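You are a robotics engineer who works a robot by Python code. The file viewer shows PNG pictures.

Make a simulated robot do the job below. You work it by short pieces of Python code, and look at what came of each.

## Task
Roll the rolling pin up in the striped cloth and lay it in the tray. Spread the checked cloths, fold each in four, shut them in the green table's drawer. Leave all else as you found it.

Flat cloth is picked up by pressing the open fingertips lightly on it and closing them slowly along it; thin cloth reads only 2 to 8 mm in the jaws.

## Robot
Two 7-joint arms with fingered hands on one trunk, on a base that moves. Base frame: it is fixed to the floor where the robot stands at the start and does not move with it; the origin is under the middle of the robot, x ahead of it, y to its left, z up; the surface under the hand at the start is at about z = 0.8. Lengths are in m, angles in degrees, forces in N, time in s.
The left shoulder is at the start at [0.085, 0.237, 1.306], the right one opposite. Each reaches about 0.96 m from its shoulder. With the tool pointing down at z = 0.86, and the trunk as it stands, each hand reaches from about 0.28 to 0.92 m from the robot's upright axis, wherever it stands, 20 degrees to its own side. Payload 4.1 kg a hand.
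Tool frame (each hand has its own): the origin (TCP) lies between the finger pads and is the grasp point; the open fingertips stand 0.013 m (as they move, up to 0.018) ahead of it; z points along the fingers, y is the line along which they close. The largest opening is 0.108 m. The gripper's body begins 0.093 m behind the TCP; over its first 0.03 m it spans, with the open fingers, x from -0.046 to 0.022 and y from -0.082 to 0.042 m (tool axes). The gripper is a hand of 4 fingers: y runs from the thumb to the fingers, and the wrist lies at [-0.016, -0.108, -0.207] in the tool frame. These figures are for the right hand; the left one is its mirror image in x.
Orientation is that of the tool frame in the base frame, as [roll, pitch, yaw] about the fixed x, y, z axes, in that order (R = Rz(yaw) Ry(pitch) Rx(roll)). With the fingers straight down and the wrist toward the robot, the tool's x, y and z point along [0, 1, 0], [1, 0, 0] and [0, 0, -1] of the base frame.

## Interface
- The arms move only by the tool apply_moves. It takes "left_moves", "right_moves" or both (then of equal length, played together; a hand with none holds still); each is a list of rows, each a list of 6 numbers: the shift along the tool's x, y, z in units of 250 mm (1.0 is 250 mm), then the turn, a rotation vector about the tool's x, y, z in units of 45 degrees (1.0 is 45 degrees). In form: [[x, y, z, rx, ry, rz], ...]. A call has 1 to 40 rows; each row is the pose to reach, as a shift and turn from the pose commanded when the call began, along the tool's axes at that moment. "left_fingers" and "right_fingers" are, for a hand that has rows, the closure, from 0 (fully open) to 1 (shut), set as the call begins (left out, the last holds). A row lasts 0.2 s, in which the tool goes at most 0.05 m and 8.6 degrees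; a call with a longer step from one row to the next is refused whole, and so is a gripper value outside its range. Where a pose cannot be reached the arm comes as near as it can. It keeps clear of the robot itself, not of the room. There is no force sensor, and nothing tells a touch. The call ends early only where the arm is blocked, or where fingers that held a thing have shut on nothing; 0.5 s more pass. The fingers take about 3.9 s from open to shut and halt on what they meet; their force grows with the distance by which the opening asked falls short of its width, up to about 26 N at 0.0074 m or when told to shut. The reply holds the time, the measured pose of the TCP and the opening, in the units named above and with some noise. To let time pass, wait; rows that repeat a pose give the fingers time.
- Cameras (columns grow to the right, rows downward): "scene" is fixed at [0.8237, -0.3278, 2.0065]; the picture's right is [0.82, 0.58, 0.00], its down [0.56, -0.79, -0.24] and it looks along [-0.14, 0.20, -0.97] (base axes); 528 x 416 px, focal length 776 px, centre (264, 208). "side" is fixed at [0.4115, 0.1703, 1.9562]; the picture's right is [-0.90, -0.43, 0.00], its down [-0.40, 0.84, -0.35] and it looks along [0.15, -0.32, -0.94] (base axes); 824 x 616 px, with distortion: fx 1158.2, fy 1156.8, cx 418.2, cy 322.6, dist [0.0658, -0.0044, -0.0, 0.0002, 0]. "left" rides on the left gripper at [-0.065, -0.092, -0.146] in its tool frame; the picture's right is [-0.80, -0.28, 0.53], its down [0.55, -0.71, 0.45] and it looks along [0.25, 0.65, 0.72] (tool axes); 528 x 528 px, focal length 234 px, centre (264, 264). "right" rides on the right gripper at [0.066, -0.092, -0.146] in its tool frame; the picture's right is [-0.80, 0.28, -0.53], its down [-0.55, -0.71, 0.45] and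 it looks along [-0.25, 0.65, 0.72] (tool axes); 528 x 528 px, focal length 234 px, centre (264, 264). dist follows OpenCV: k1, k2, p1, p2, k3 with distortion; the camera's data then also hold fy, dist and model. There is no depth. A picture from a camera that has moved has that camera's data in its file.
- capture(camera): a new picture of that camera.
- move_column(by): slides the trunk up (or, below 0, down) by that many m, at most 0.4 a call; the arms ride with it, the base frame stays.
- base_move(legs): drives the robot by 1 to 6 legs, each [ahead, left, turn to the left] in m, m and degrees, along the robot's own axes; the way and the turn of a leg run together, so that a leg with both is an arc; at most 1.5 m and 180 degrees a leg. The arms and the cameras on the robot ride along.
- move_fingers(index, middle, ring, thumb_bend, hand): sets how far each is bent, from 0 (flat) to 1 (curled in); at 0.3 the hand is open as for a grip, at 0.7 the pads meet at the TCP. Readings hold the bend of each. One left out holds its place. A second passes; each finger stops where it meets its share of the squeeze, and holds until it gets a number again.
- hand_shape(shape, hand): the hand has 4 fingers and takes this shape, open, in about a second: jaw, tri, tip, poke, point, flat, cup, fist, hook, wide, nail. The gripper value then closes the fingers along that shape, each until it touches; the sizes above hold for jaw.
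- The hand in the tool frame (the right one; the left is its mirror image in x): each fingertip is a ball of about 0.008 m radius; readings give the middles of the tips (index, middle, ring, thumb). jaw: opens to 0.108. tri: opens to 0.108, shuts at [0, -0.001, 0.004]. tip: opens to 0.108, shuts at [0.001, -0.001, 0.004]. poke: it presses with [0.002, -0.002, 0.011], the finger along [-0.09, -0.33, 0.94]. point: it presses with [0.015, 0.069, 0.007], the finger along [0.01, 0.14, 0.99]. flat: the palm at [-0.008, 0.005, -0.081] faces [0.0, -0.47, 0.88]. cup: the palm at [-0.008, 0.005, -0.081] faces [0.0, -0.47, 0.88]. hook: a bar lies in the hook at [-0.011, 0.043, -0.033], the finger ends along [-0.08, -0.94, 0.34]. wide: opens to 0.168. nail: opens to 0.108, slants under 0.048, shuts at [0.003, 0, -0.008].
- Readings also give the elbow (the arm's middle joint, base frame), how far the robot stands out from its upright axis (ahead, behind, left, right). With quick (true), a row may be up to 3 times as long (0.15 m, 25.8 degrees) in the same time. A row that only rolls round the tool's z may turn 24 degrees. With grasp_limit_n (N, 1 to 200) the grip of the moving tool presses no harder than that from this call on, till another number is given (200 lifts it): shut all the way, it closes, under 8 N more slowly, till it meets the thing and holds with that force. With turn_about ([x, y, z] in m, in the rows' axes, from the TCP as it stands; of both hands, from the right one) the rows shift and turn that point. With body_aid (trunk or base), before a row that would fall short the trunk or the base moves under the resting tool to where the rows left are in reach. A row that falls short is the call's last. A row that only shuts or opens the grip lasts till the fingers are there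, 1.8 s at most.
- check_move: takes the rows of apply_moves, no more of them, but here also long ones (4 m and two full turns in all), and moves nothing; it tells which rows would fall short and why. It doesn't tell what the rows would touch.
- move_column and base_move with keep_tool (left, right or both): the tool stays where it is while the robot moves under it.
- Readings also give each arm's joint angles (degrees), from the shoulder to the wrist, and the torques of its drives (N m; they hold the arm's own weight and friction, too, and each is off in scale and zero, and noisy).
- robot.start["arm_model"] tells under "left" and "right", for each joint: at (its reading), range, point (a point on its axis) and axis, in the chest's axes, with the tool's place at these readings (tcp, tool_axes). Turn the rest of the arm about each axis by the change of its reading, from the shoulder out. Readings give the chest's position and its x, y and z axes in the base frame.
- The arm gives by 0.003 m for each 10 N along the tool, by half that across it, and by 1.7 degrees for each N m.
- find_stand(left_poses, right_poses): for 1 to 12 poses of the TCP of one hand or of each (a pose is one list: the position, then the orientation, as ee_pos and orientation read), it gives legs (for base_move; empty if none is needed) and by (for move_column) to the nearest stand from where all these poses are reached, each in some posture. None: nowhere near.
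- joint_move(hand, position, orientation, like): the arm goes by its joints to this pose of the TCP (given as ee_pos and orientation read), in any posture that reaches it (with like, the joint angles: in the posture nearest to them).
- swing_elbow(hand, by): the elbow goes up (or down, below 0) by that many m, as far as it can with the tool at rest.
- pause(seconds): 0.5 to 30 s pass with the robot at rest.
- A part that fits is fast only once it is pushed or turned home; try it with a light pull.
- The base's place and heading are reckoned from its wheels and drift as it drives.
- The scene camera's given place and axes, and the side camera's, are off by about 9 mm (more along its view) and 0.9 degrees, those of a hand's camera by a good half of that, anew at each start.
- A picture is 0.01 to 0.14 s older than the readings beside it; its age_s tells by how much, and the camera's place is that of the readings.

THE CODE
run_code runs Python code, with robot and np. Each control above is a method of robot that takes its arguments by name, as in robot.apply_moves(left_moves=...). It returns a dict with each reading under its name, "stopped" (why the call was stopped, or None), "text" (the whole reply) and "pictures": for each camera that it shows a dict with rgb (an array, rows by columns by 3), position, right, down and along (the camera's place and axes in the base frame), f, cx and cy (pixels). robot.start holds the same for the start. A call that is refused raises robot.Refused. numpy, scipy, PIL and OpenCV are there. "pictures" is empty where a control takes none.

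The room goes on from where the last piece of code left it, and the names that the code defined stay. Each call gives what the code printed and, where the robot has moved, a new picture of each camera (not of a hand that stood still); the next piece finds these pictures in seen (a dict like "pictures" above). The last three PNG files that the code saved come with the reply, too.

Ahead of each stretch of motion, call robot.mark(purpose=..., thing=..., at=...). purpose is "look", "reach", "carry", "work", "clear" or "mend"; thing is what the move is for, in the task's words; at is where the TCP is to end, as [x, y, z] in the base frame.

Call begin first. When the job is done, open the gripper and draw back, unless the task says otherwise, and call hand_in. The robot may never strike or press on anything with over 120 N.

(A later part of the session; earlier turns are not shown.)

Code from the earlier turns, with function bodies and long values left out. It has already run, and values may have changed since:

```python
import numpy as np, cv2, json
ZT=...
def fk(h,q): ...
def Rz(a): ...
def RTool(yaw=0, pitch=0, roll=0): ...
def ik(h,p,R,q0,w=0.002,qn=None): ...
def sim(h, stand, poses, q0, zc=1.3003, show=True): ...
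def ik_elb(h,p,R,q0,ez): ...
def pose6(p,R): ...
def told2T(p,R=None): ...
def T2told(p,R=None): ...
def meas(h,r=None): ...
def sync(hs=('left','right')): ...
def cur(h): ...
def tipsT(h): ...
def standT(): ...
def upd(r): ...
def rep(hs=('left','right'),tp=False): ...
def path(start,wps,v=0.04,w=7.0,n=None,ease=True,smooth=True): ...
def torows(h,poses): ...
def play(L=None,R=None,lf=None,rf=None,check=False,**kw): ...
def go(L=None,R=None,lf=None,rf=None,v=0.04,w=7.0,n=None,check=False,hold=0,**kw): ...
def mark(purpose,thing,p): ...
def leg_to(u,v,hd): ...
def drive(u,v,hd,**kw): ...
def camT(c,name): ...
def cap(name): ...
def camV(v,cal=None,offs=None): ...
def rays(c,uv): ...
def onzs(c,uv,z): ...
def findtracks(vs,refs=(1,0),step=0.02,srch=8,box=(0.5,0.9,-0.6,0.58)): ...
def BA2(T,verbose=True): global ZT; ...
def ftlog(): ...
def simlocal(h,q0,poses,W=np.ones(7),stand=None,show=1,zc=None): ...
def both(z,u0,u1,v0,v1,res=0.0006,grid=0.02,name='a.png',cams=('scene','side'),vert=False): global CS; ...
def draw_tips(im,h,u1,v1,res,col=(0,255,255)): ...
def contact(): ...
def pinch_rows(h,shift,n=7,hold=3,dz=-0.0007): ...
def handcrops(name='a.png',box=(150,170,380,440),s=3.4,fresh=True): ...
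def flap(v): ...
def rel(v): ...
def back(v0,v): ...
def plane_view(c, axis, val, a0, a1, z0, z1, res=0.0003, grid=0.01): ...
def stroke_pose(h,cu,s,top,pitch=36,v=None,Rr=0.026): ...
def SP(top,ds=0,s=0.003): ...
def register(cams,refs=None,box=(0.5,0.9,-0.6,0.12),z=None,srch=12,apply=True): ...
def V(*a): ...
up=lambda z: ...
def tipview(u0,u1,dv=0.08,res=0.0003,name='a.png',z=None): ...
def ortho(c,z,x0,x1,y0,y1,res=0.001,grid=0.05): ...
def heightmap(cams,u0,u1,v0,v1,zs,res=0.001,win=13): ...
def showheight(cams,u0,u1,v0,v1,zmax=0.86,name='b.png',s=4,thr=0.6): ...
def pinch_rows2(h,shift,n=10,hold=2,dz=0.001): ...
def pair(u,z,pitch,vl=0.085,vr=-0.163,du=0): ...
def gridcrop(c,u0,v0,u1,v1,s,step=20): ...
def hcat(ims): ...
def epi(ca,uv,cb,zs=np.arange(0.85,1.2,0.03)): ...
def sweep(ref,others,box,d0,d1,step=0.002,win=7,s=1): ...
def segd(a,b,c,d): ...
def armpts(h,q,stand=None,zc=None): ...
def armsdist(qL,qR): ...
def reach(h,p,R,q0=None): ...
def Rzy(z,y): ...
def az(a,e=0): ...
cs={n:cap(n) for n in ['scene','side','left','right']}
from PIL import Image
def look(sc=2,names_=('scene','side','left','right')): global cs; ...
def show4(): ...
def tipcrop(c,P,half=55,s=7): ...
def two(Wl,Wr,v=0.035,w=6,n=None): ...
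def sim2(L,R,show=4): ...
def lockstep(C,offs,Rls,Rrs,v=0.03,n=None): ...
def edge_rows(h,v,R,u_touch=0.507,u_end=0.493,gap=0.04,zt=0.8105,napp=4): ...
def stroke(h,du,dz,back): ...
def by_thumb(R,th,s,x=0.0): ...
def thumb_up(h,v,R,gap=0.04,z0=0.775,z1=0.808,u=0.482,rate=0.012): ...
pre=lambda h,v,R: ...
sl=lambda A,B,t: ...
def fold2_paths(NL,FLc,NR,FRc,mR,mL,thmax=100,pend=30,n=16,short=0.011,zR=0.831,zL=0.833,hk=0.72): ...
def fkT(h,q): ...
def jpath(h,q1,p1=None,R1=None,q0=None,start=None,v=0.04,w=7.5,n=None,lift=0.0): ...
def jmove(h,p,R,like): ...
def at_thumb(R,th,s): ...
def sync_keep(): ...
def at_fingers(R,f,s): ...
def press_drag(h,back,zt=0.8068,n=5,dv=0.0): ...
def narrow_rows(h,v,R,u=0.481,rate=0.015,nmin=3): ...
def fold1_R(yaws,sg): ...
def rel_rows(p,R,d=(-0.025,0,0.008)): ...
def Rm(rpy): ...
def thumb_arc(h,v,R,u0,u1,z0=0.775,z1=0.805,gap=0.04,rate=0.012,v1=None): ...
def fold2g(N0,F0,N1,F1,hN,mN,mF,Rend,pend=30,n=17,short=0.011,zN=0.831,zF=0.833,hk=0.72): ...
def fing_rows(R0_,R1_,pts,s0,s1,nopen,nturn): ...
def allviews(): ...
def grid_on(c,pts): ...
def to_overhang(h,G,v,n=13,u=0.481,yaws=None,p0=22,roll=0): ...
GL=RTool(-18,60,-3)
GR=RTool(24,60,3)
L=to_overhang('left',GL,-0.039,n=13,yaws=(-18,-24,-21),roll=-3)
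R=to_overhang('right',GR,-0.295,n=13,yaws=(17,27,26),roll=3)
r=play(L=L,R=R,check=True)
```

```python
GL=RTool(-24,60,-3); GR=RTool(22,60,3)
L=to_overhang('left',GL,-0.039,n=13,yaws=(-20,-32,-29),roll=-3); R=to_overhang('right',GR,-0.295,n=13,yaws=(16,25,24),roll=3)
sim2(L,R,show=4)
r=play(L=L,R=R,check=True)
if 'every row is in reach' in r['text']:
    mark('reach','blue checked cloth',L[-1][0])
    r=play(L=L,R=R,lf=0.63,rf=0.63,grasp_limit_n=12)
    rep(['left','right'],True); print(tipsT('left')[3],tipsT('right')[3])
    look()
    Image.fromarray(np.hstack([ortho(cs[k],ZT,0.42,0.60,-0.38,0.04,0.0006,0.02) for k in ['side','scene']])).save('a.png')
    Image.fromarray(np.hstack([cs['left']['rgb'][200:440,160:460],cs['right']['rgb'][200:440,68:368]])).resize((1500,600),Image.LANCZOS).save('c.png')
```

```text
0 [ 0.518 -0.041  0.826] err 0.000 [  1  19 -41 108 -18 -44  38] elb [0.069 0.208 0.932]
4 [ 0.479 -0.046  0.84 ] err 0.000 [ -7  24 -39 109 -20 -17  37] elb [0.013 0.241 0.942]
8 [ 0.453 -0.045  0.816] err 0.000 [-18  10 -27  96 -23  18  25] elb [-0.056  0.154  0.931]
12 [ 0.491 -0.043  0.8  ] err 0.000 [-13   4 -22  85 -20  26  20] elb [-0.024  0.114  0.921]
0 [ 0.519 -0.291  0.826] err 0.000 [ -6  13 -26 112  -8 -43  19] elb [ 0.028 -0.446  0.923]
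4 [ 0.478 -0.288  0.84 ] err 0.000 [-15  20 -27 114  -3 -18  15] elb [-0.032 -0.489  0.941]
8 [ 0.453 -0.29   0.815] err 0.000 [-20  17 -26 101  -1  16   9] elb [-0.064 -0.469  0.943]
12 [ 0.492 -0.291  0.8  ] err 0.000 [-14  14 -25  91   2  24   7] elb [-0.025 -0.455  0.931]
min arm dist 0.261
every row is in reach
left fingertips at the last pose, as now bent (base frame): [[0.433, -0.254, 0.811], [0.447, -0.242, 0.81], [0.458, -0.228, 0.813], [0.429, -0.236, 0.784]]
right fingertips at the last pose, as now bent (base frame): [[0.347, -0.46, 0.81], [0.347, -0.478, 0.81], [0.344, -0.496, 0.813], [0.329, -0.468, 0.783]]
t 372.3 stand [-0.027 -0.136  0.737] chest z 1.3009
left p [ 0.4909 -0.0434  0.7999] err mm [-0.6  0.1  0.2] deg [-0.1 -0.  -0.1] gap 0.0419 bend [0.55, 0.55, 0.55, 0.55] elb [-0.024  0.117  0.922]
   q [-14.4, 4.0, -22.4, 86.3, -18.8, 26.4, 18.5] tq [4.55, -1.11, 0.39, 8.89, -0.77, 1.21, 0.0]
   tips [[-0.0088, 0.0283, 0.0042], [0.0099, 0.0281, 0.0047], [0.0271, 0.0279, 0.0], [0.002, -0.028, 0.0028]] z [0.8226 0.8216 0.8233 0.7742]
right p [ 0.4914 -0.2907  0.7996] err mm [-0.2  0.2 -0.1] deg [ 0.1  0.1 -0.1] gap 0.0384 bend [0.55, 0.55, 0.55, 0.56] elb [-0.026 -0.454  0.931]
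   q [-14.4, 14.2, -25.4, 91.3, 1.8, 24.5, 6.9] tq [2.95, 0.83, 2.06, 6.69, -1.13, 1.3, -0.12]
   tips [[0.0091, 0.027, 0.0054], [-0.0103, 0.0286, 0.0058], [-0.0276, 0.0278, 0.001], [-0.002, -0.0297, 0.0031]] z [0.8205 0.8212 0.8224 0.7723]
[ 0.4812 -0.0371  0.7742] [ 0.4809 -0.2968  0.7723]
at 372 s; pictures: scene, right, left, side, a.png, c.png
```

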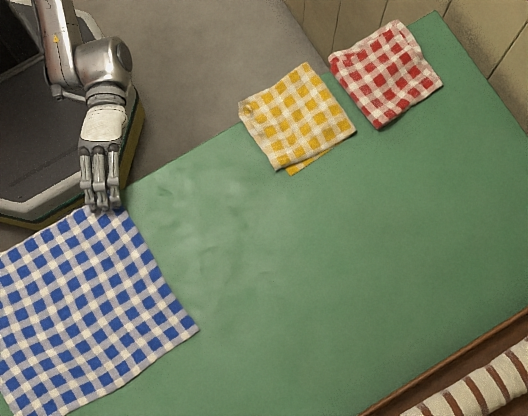

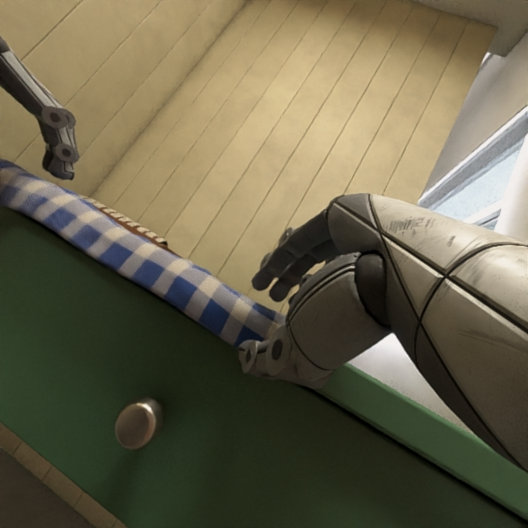

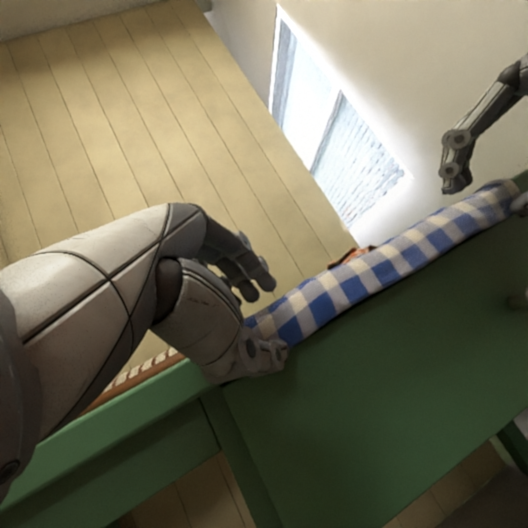

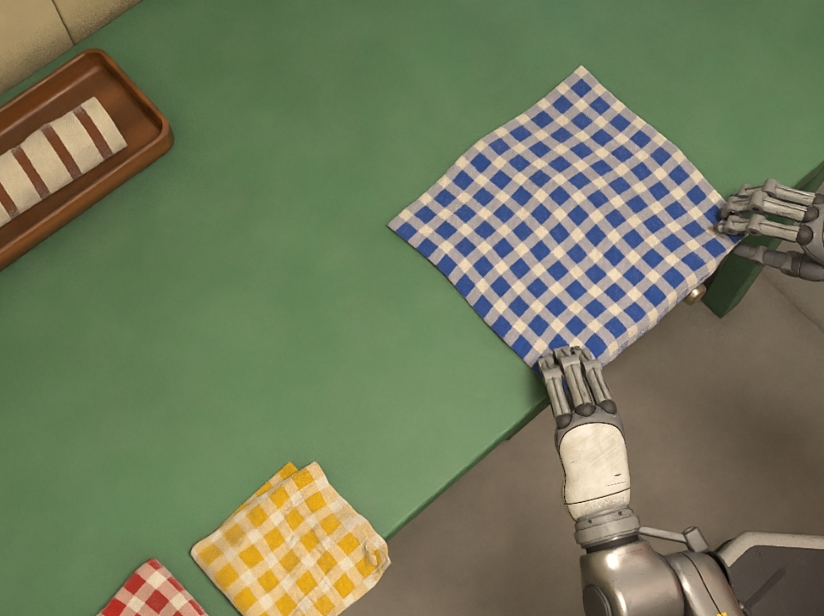

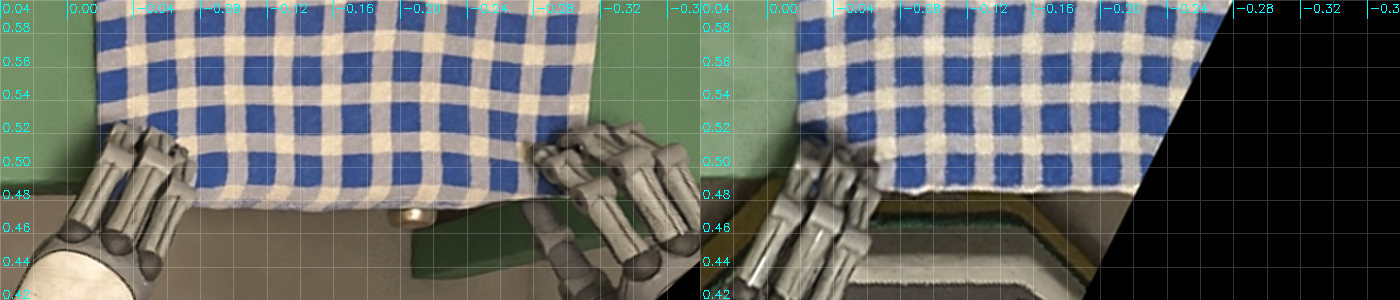

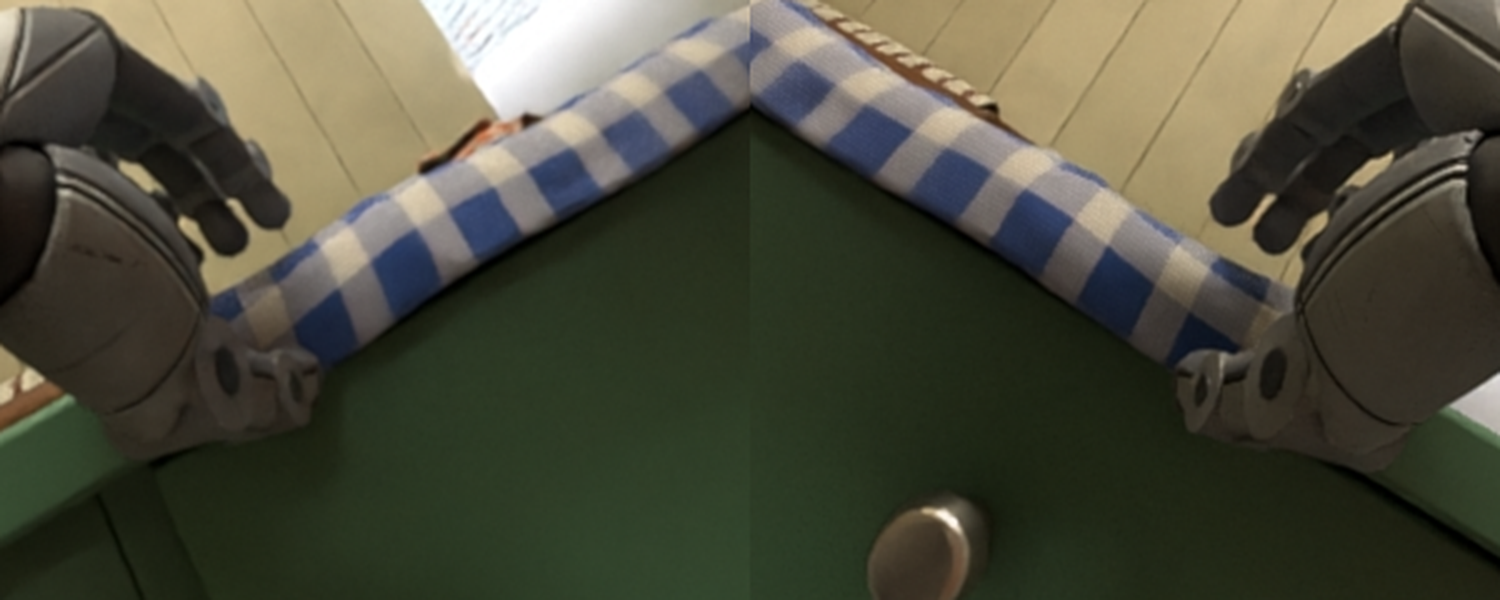

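```python
def th_rows(R,v,lst): return [(by_thumb(R,V(u,v,z),s),R) for u,z,s in lst]
lst=[(0.474,0.773,0.031),(0.463,0.768,0.034),(0.454,0.761,0.037),(0.452,0.754,0.040),(0.454,0.751,0.041)]
L=th_rows(GL,-0.039,lst); R=th_rows(GR,-0.295,lst)
mark('mend','blue checked cloth',L[-1][0])
r=play(L=L,R=R,lf=0.39,rf=0.39)
rep(['left','right'],True); print(tipsT('left')[3],tipsT('right')[3])
look()
Image.fromarray(np.hstack([ortho(cs[k],ZT,0.42,0.60,-0.38,0.04,0.0006,0.02) for k in ['side','scene']])).save('a.png')
Image.fromarray(np.hstack([cs['left']['rgb'][200:440,160:460],cs['right']['rgb'][200:440,68:368]])).resize((1500,600),Image.LANCZOS).save('c.png')
Image.fromarray(np.hstack([plane_view(cs['left'],'u',0.475,-0.17,0.01,0.73,0.83,res=0.00025),plane_view(cs['right'],'u',0.475,-0.35,-0.17,0.73,0.83,res=0.00025)])).save('b.png')
```

```text
t 373.7 stand [-0.027 -0.136  0.737] chest z 1.3009
left p [ 0.47   -0.0466  0.7882] err mm [-0.4 -0.4  0.2] deg [-0.2  0.   0. ] gap 0.0639 bend [0.46, 0.46, 0.46, 0.46] elb [-0.04   0.112  0.925]
   q [-16.8, 3.4, -22.8, 85.7, -18.8, 28.8, 17.0] tq [3.74, -1.11, -0.26, 9.3, -0.82, 1.13, 0.24]
   tips [[-0.0085, 0.0396, 0.0046], [0.0094, 0.0403, 0.0046], [0.027, 0.0412, 0.0007], [0.0044, -0.0409, 0.0036]] z [0.8205 0.8205 0.8228 0.7508]
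right p [ 0.4705 -0.2887  0.7879] err mm [-0.2 -0.3 -0.1] deg [ 0.1  0.1 -0.1] gap 0.066 bend [0.46, 0.46, 0.46, 0.45] elb [-0.041 -0.451  0.933]
   q [-16.5, 13.9, -26.0, 90.6, 1.5, 27.0, 6.0] tq [2.43, 1.0, 1.81, 6.6, -1.19, 1.29, -0.06]
   tips [[0.0098, 0.0403, 0.0039], [-0.0098, 0.0404, 0.005], [-0.0286, 0.0403, 0.0009], [-0.0039, -0.0406, 0.0034]] z [0.8211 0.8201 0.8215 0.7509]
[ 0.456  -0.0359  0.7508] [ 0.4559 -0.2986  0.7509]
at 374 s; pictures: scene, right, left, side, a.png, c.png, b.png
```

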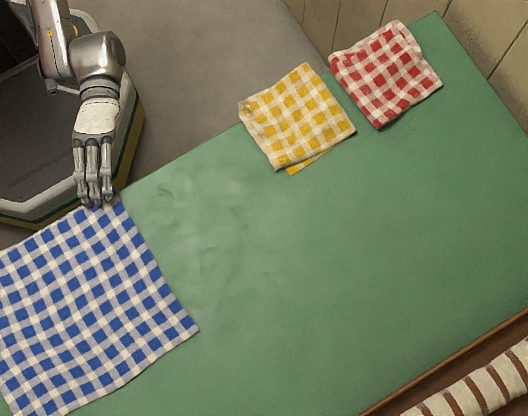

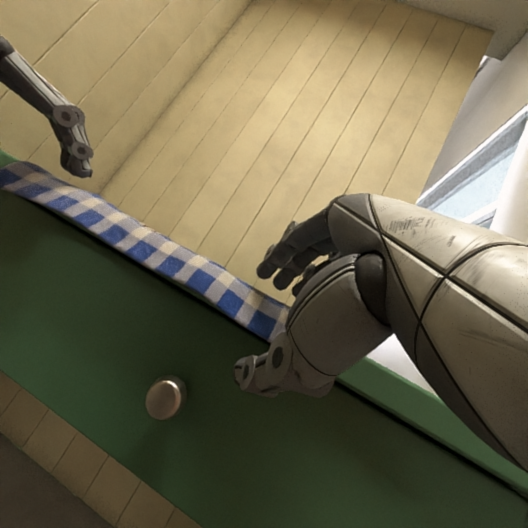

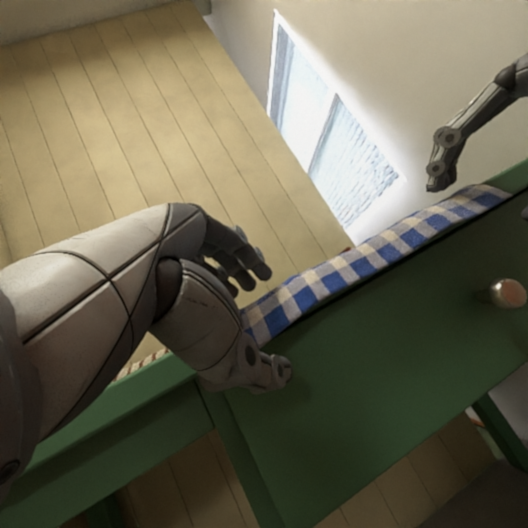

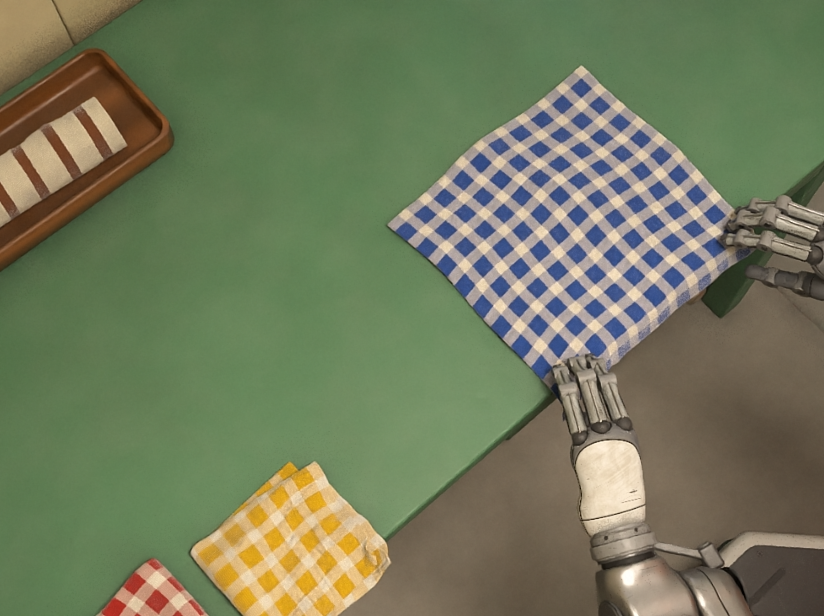

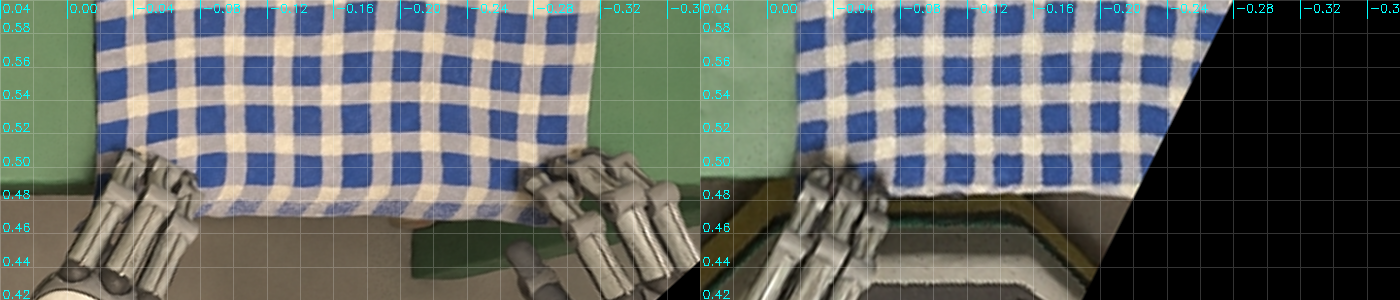

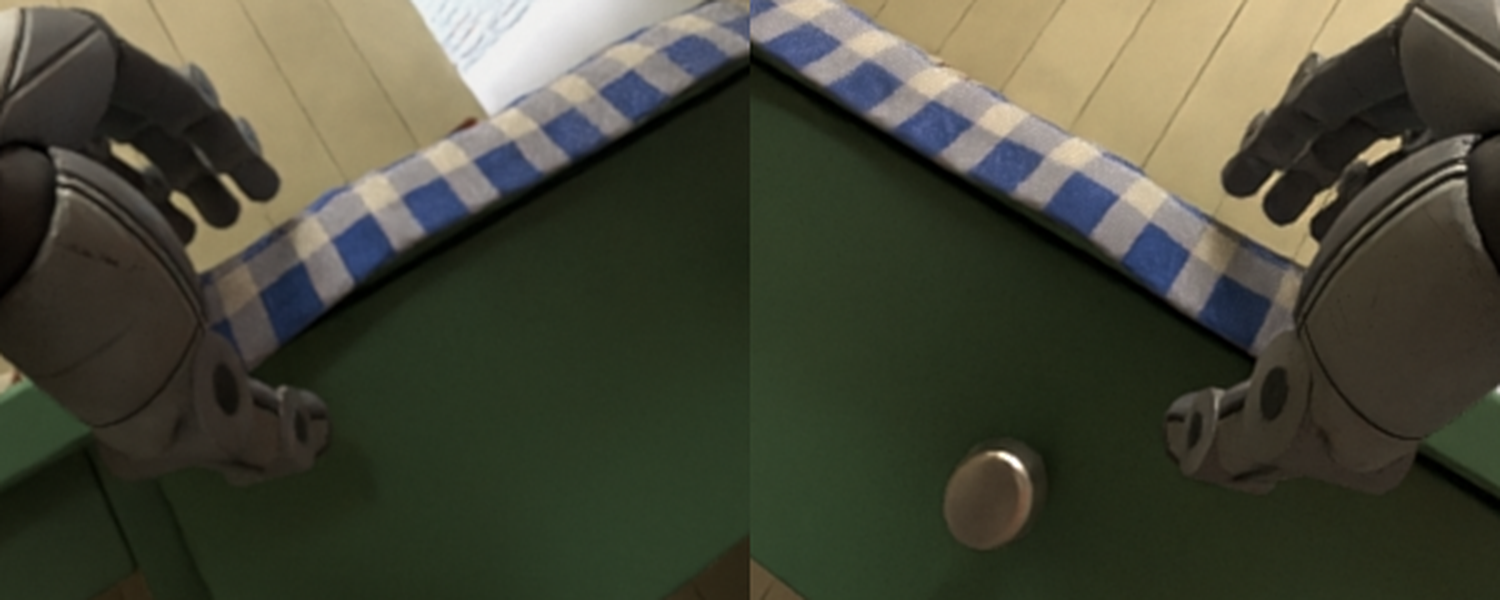

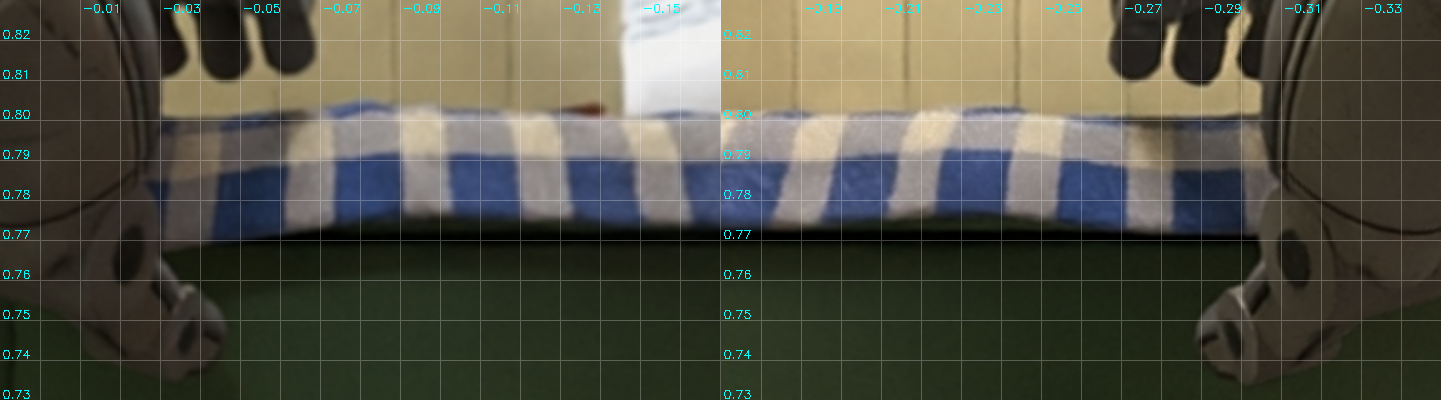

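```python
def push_rows(h,du0,du1,zt=0.8068):
    p,R=cur(h); dz=zt-tipsT(h)[:2,2].mean(); a=p+V(du0,0,0); b=a+up(dz)
    return [(p+V(du0*0.6,0,-0.001),R),(a+up(dz*0.4),R),(b,R),(b,R),(b+V(du1*0.45,0,0),R),(b+V(du1*0.85,0,0),R),(b+V(du1,0,0),R)]
L=push_rows('left',0.014,0.012); R=push_rows('right',0.014,0.011)
mark('mend','blue checked cloth',L[-1][0])
r=play(L=L,R=R)
rep(['left','right'],True); print(tipsT('left'),tipsT('right'))
look()
Image.fromarray(np.hstack([ortho(cs[k],ZT,0.42,0.80,-0.38,0.04,0.0006,0.02) for k in ['side','scene']])).save('a.png')
Image.fromarray(np.hstack([plane_view(cs['left'],'u',0.475,-0.17,0.01,0.73,0.83,res=0.00025),plane_view(cs['right'],'u',0.475,-0.35,-0.17,0.73,0.83,res=0.00025)])).save('b.png')
```

```text
t 375.6 stand [-0.027 -0.136  0.737] chest z 1.3009
left p [ 0.4951 -0.0466  0.7747] err mm [-1.3 -0.4  0.4] deg [-0.2 -0.1 -0.1] gap 0.0669 bend [0.45, 0.45, 0.46, 0.46] elb [-0.011  0.11   0.92 ]
   q [-12.5, 2.8, -21.7, 80.1, -17.2, 30.4, 16.1] tq [4.0, -2.08, 0.59, 8.1, -0.69, 0.77, 0.1]
   tips [[-0.0091, 0.0412, 0.0049], [0.0094, 0.0403, 0.0046], [0.027, 0.0412, 0.0007], [0.0044, -0.0409, 0.0036]] z [0.8083 0.8071 0.8093 0.7373]
right p [ 0.4956 -0.2889  0.7742] err mm [-0.1 -0.5  0. ] deg [ 0.1 -0.  -0.1] gap 0.0674 bend [0.46, 0.45, 0.46, 0.44] elb [-0.012 -0.448  0.928]
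   q [-12.4, 13.3, -25.9, 85.1, 2.8, 28.7, 5.9] tq [2.15, 0.8, 1.82, 5.99, -1.07, 0.77, -0.12]
   tips [[0.0089, 0.0409, 0.0042], [-0.0104, 0.0413, 0.0043], [-0.0275, 0.0403, 0.0004], [-0.0039, -0.0406, 0.0034]] z [0.8078 0.8076 0.8082 0.7372]
[[ 0.5136 -0.065   0.8083]
 [ 0.5212 -0.0482  0.8071]
 [ 0.5265 -0.031   0.8093]
 [ 0.4813 -0.0359  0.7373]] [[ 0.5141 -0.2717  0.8078]
 [ 0.5224 -0.2891  0.8076]
 [ 0.526  -0.3063  0.8082]
 [ 0.481  -0.2987  0.7372]]
at 376 s; pictures: scene, right, left, side, a.png, b.png
```

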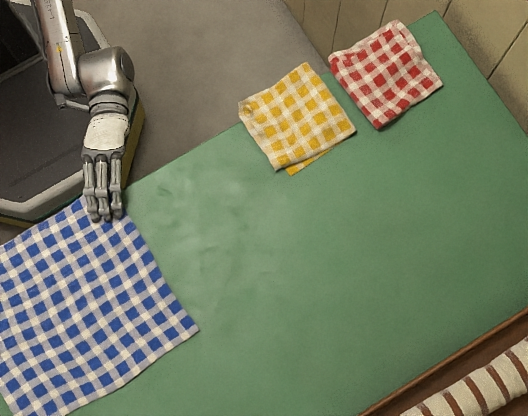

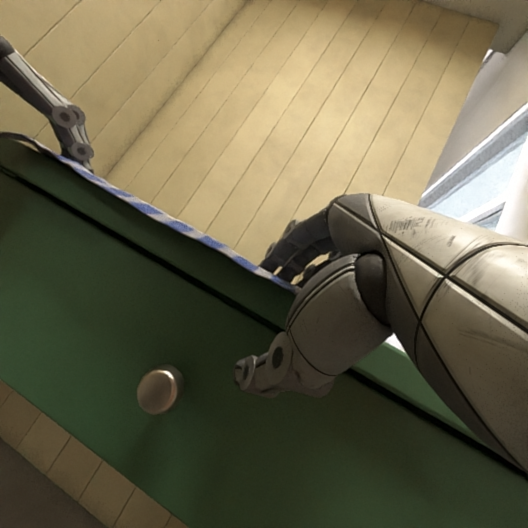

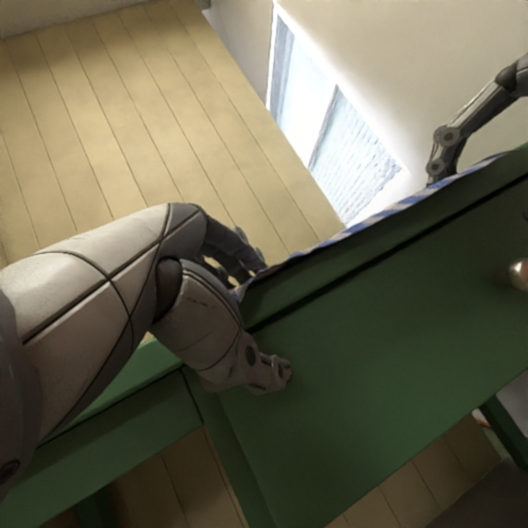

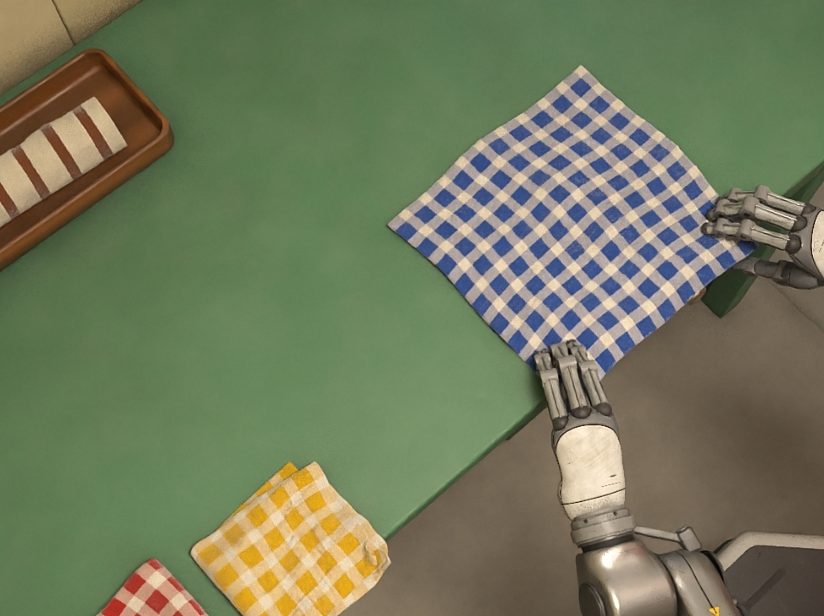

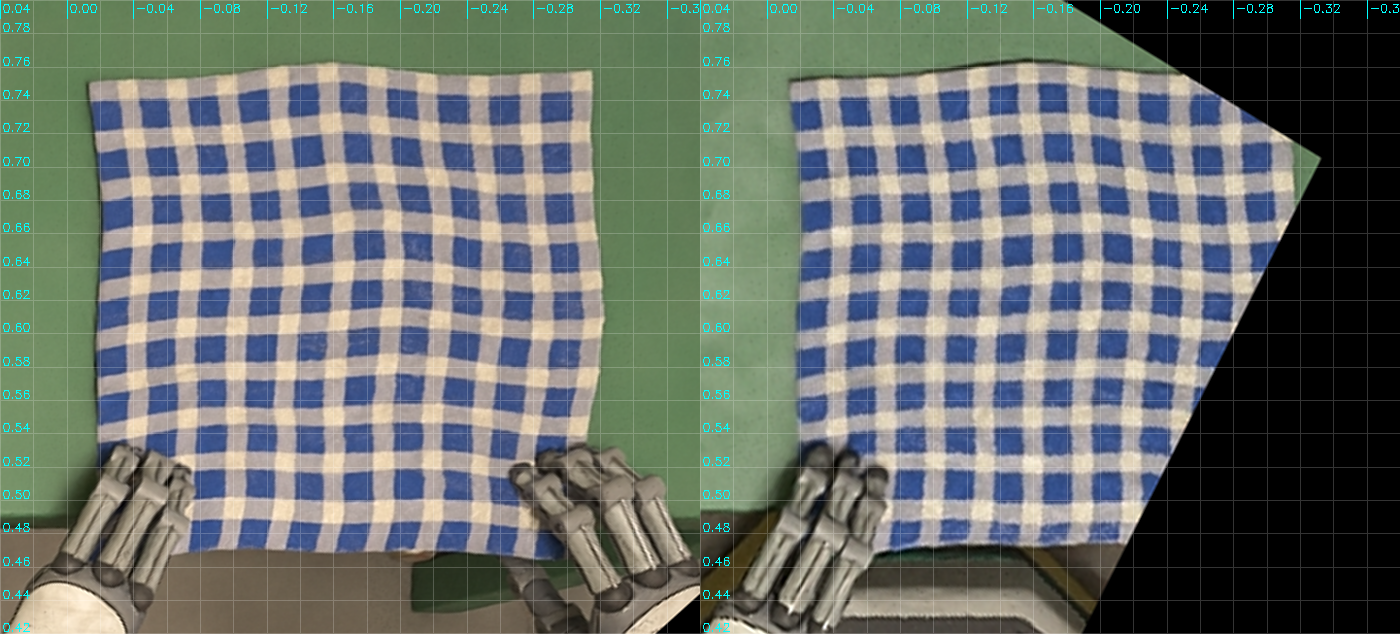

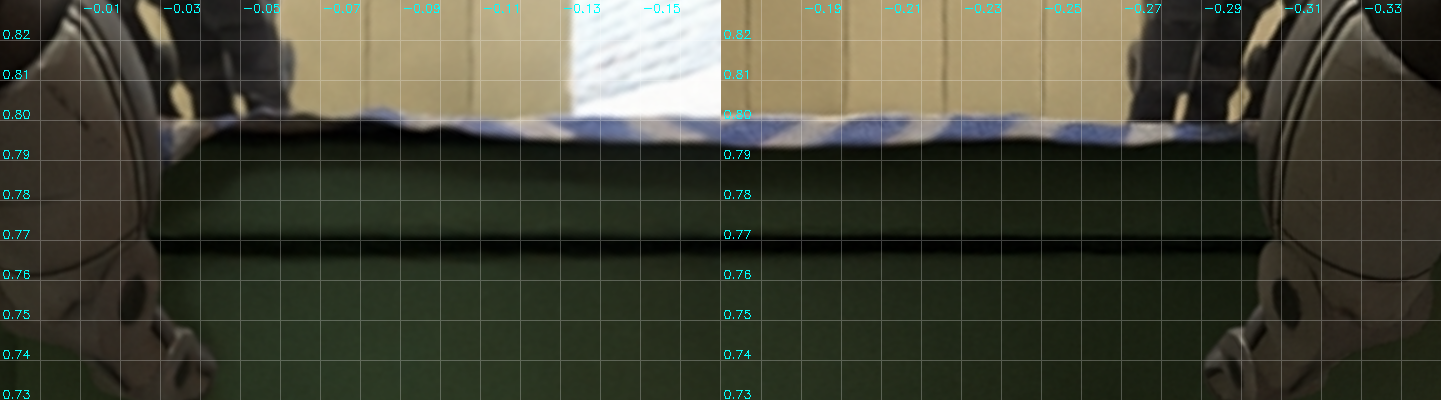

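```python
pl,Rl=cur('left'); pr,Rr=cur('right')
L=[(pl+up(0.010),Rl),(pl+up(0.0155),Rl)]; R=[(pr+up(0.010),Rr),(pr+up(0.0155),Rr)]
mark('reach','blue checked cloth',V(0.478,-0.04,0.814))
r=play(L=L,R=R)
L=thumb_arc('left',-0.039,GL,0.4785,0.478,z0=0.754,z1=0.808,gap=0.066,rate=0.0115); R=thumb_arc('right',-0.294,GR,0.4785,0.478,z0=0.754,z1=0.808,gap=0.066,rate=0.0115)
r=play(L=L,R=R,lf=1,rf=1,grasp_limit_n=7)
rep(['left','right'],True); print(tipsT('left')[3],tipsT('right')[3])
look()
Image.fromarray(np.hstack([ortho(cs[k],ZT,0.42,0.60,-0.38,0.04,0.0006,0.02) for k in ['side','scene']])).save('a.png')
Image.fromarray(np.hstack([cs['left']['rgb'][200:440,160:460],cs['right']['rgb'][200:440,68:368]])).resize((1500,600),Image.LANCZOS).save('c.png')
```

```text
t 380.7 stand [-0.027 -0.136  0.737] chest z 1.3009
left p [ 0.478  -0.0393  0.8143] err mm [-0.4 -0.3 -0.4] deg [-0.1 -0.  -0.1] gap 0.0 bend [0.7, 0.71, 0.71, 0.7] elb [-0.041  0.124  0.926]
   q [-16.7, 5.2, -23.2, 90.7, -19.3, 24.6, 19.3] tq [3.58, -0.59, 0.66, 9.06, -0.67, 1.01, 0.04]
   tips [[-0.0088, 0.0032, 0.0053], [0.0102, 0.0017, 0.0053], [0.0269, -0.0003, 0.0005], [-0.0014, -0.0095, 0.0037]] z [0.8147 0.8128 0.813  0.8043]
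right p [ 0.4785 -0.2942  0.8143] err mm [ 0.1 -0.2 -0.4] deg [ 0.2  0.1 -0.1] gap 0.0 bend [0.7, 0.71, 0.72, 0.7] elb [-0.042 -0.459  0.935]
   q [-16.7, 15.0, -25.2, 95.5, 0.9, 22.8, 7.6] tq [1.99, 1.01, 1.92, 6.86, -1.15, 1.29, -0.04]
   tips [[0.0093, 0.0018, 0.0039], [-0.01, 0.0017, 0.004], [-0.027, 0.0007, 0.0011], [0.0009, -0.01, 0.0037]] z [0.8142 0.8135 0.8136 0.8038]
[ 0.4759 -0.0402  0.8043] [ 0.4764 -0.2939  0.8038]
at 381 s; pictures: scene, right, left, side, a.png, c.png
```

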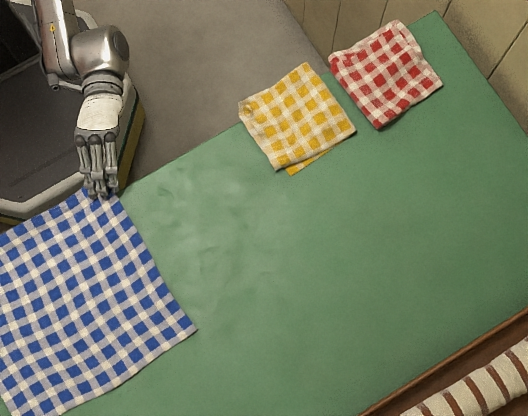

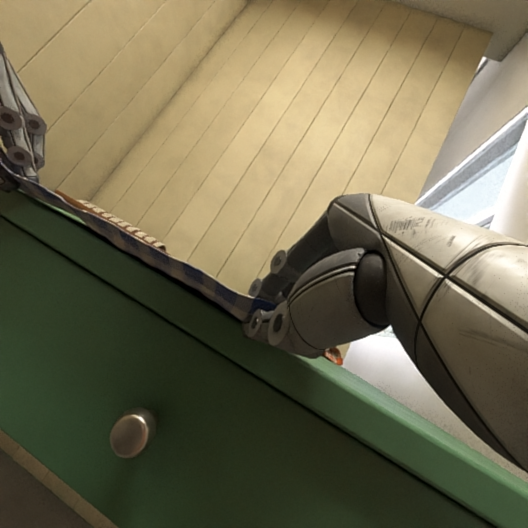

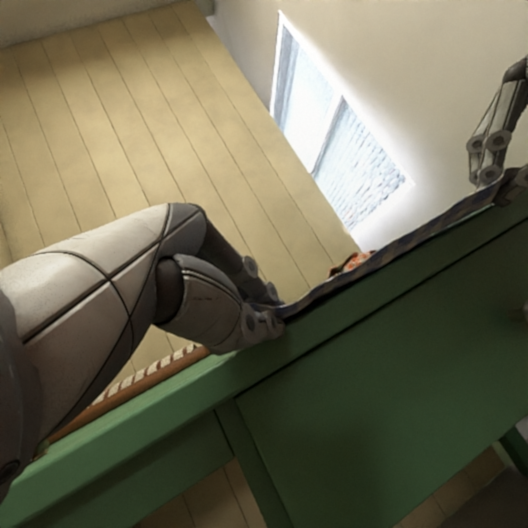

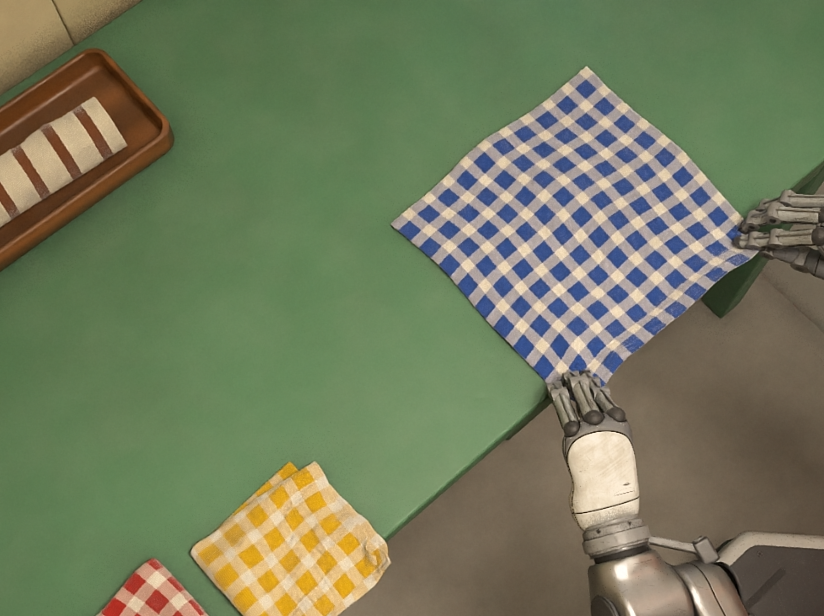

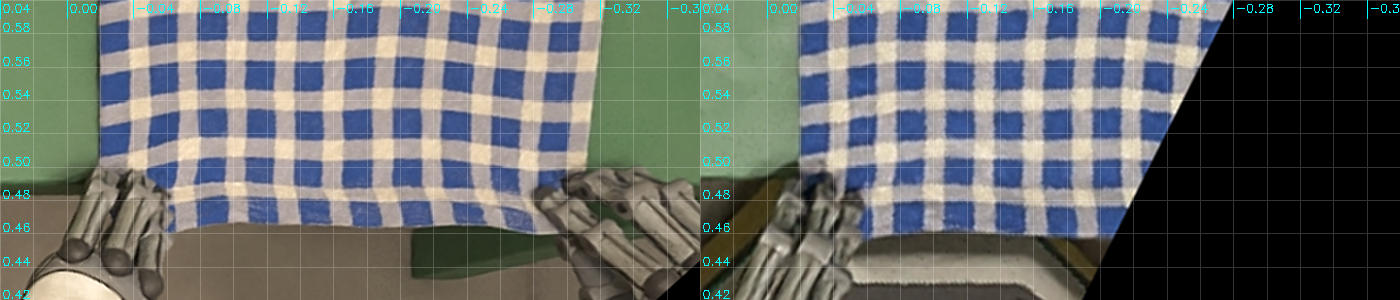

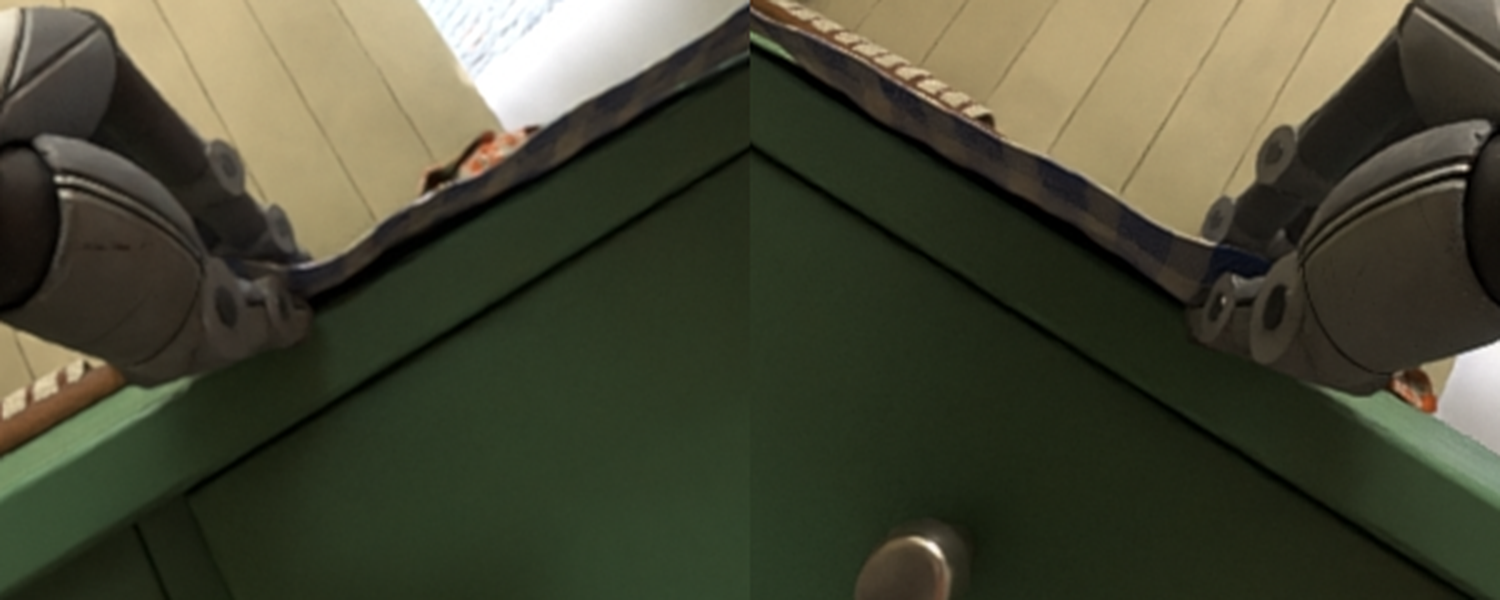

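```python
pl,Rl=cur('left'); pr,Rr=cur('right'); c0=(pl+pr)/2; o0=(pl-pr)/2; vc=-0.157; print(c0,o0)
HL=RTool(0,8,-14); HR=RTool(0,8,22)
C=[c0,V(0.485,c0[1],0.87),V(0.52,-0.163,0.98),V(0.54,vc,1.08),V(0.51,vc,1.125)]
offs=[o0,V(0,0.128,0),V(0,0.129,0),V(0,0.1295,0),V(0,0.130,0)]
ts=[0,0.12,0.5,0.9,1]
L,R=lockstep(C,offs,[sl(Rl,HL,t) for t in ts],[sl(Rr,HR,t) for t in ts],v=0.028)
print(len(L)); sim2(L,R)
r=play(L=L,R=R,check=True)
if 'every row is in reach' in r['text']:
    mark('work','blue checked cloth',L[-1][0])
    r=play(L=L,R=R,lf=1,rf=1,grasp_limit_n=12)
    rep(['left','right'],True)
    look(); Image.fromarray(np.hstack([cs['left']['rgb'],cs['right']['rgb']])).resize((1584,792),Image.LANCZOS).save('c.png')
```

```text
[ 0.4784 -0.1665  0.8147] [-0.      0.1275  0.    ]
14
0 [ 0.48  -0.039  0.829] err 0.000 [-16   6 -24  94 -20  19  22] elb [-0.045  0.127  0.925]
4 [ 0.503 -0.037  0.929] err 0.000 [ -9  15 -32 118 -20 -24  36] elb [-0.001  0.186  0.927]
8 [ 0.533 -0.03   1.029] err 0.000 [ 13  18 -32 133  -3 -75  42] elb [0.153 0.206 0.947]
12 [ 0.517 -0.027  1.118] err 0.000 [  32   15  -24  138   13 -113   49] elb [0.276 0.168 1.   ]
13 [ 0.51  -0.027  1.125] err 0.003 [  33   14  -24  139   14 -115   50] elb [0.282 0.166 1.005]
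0 [ 0.48  -0.294  0.829] err 0.000 [-17  15 -24  99   1  18   9] elb [-0.046 -0.461  0.936]
4 [ 0.503 -0.294  0.929] err 0.000 [-13  17 -23 123   0 -23  21] elb [-0.02  -0.474  0.934]
8 [ 0.533 -0.289  1.029] err 0.000 [  7  20 -20 136   9 -70  36] elb [ 0.122 -0.491  0.942]
12 [ 0.517 -0.287  1.118] err 0.000 [  26   21  -13  142   25 -105   50] elb [ 0.248 -0.487  0.991]
13 [ 0.51  -0.287  1.125] err 0.000 [  27   21  -13  143   26 -108   51] elb [ 0.254 -0.485  0.994]
min arm dist 0.289
every row is in reach
left fingertips at the last pose, as now bent (base frame): [[0.455, -0.242, 1.123], [0.462, -0.225, 1.118], [0.467, -0.208, 1.117], [0.446, -0.23, 1.12]]
right fingertips at the last pose, as now bent (base frame): [[0.359, -0.463, 1.125], [0.353, -0.479, 1.117], [0.345, -0.495, 1.114], [0.346, -0.465, 1.12]]
t 384.0 stand [-0.027 -0.136  0.637] chest z 1.301
left p [ 0.5093 -0.0273  1.1259] err mm [-0.7 -0.3  0.9] deg [-0.2  0.1  0.1] gap 0.0 bend [0.7, 0.71, 0.72, 0.7] elb [0.293 0.191 1.013]
   q [33.6, 19.0, -26.5, 141.7, 16.7, -115.3, 56.0] tq [17.86, 3.69, 4.42, 2.96, -1.4, 0.27, -0.01]
   tips [[-0.0078, 0.0015, 0.004], [0.0099, 0.0004, 0.005], [0.0269, -0.0003, 0.0005], [-0.0014, -0.0095, 0.0037]] z [1.1242 1.1187 1.1188 1.1214]
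right p [ 0.5096 -0.2866  1.1251] err mm [-0.4  0.4  0.1] deg [ 0.2 -0.1 -0. ] gap 0.0 bend [0.7, 0.71, 0.72, 0.7] elb [ 0.254 -0.479  0.99 ]
   q [26.3, 19.5, -12.4, 144.1, 25.8, -109.2, 50.7] tq [9.86, 3.2, 4.27, 2.85, -1.78, 0.62, -0.2]
   tips [[0.0103, 0.002, 0.0037], [-0.0094, 0.0005, 0.0042], [-0.027, 0.0007, 0.0011], [0.0009, -0.0075, 0.0038]] z [1.1258 1.1178 1.1141 1.1209]
at 384 s; pictures: scene, right, left, side, c.png
```

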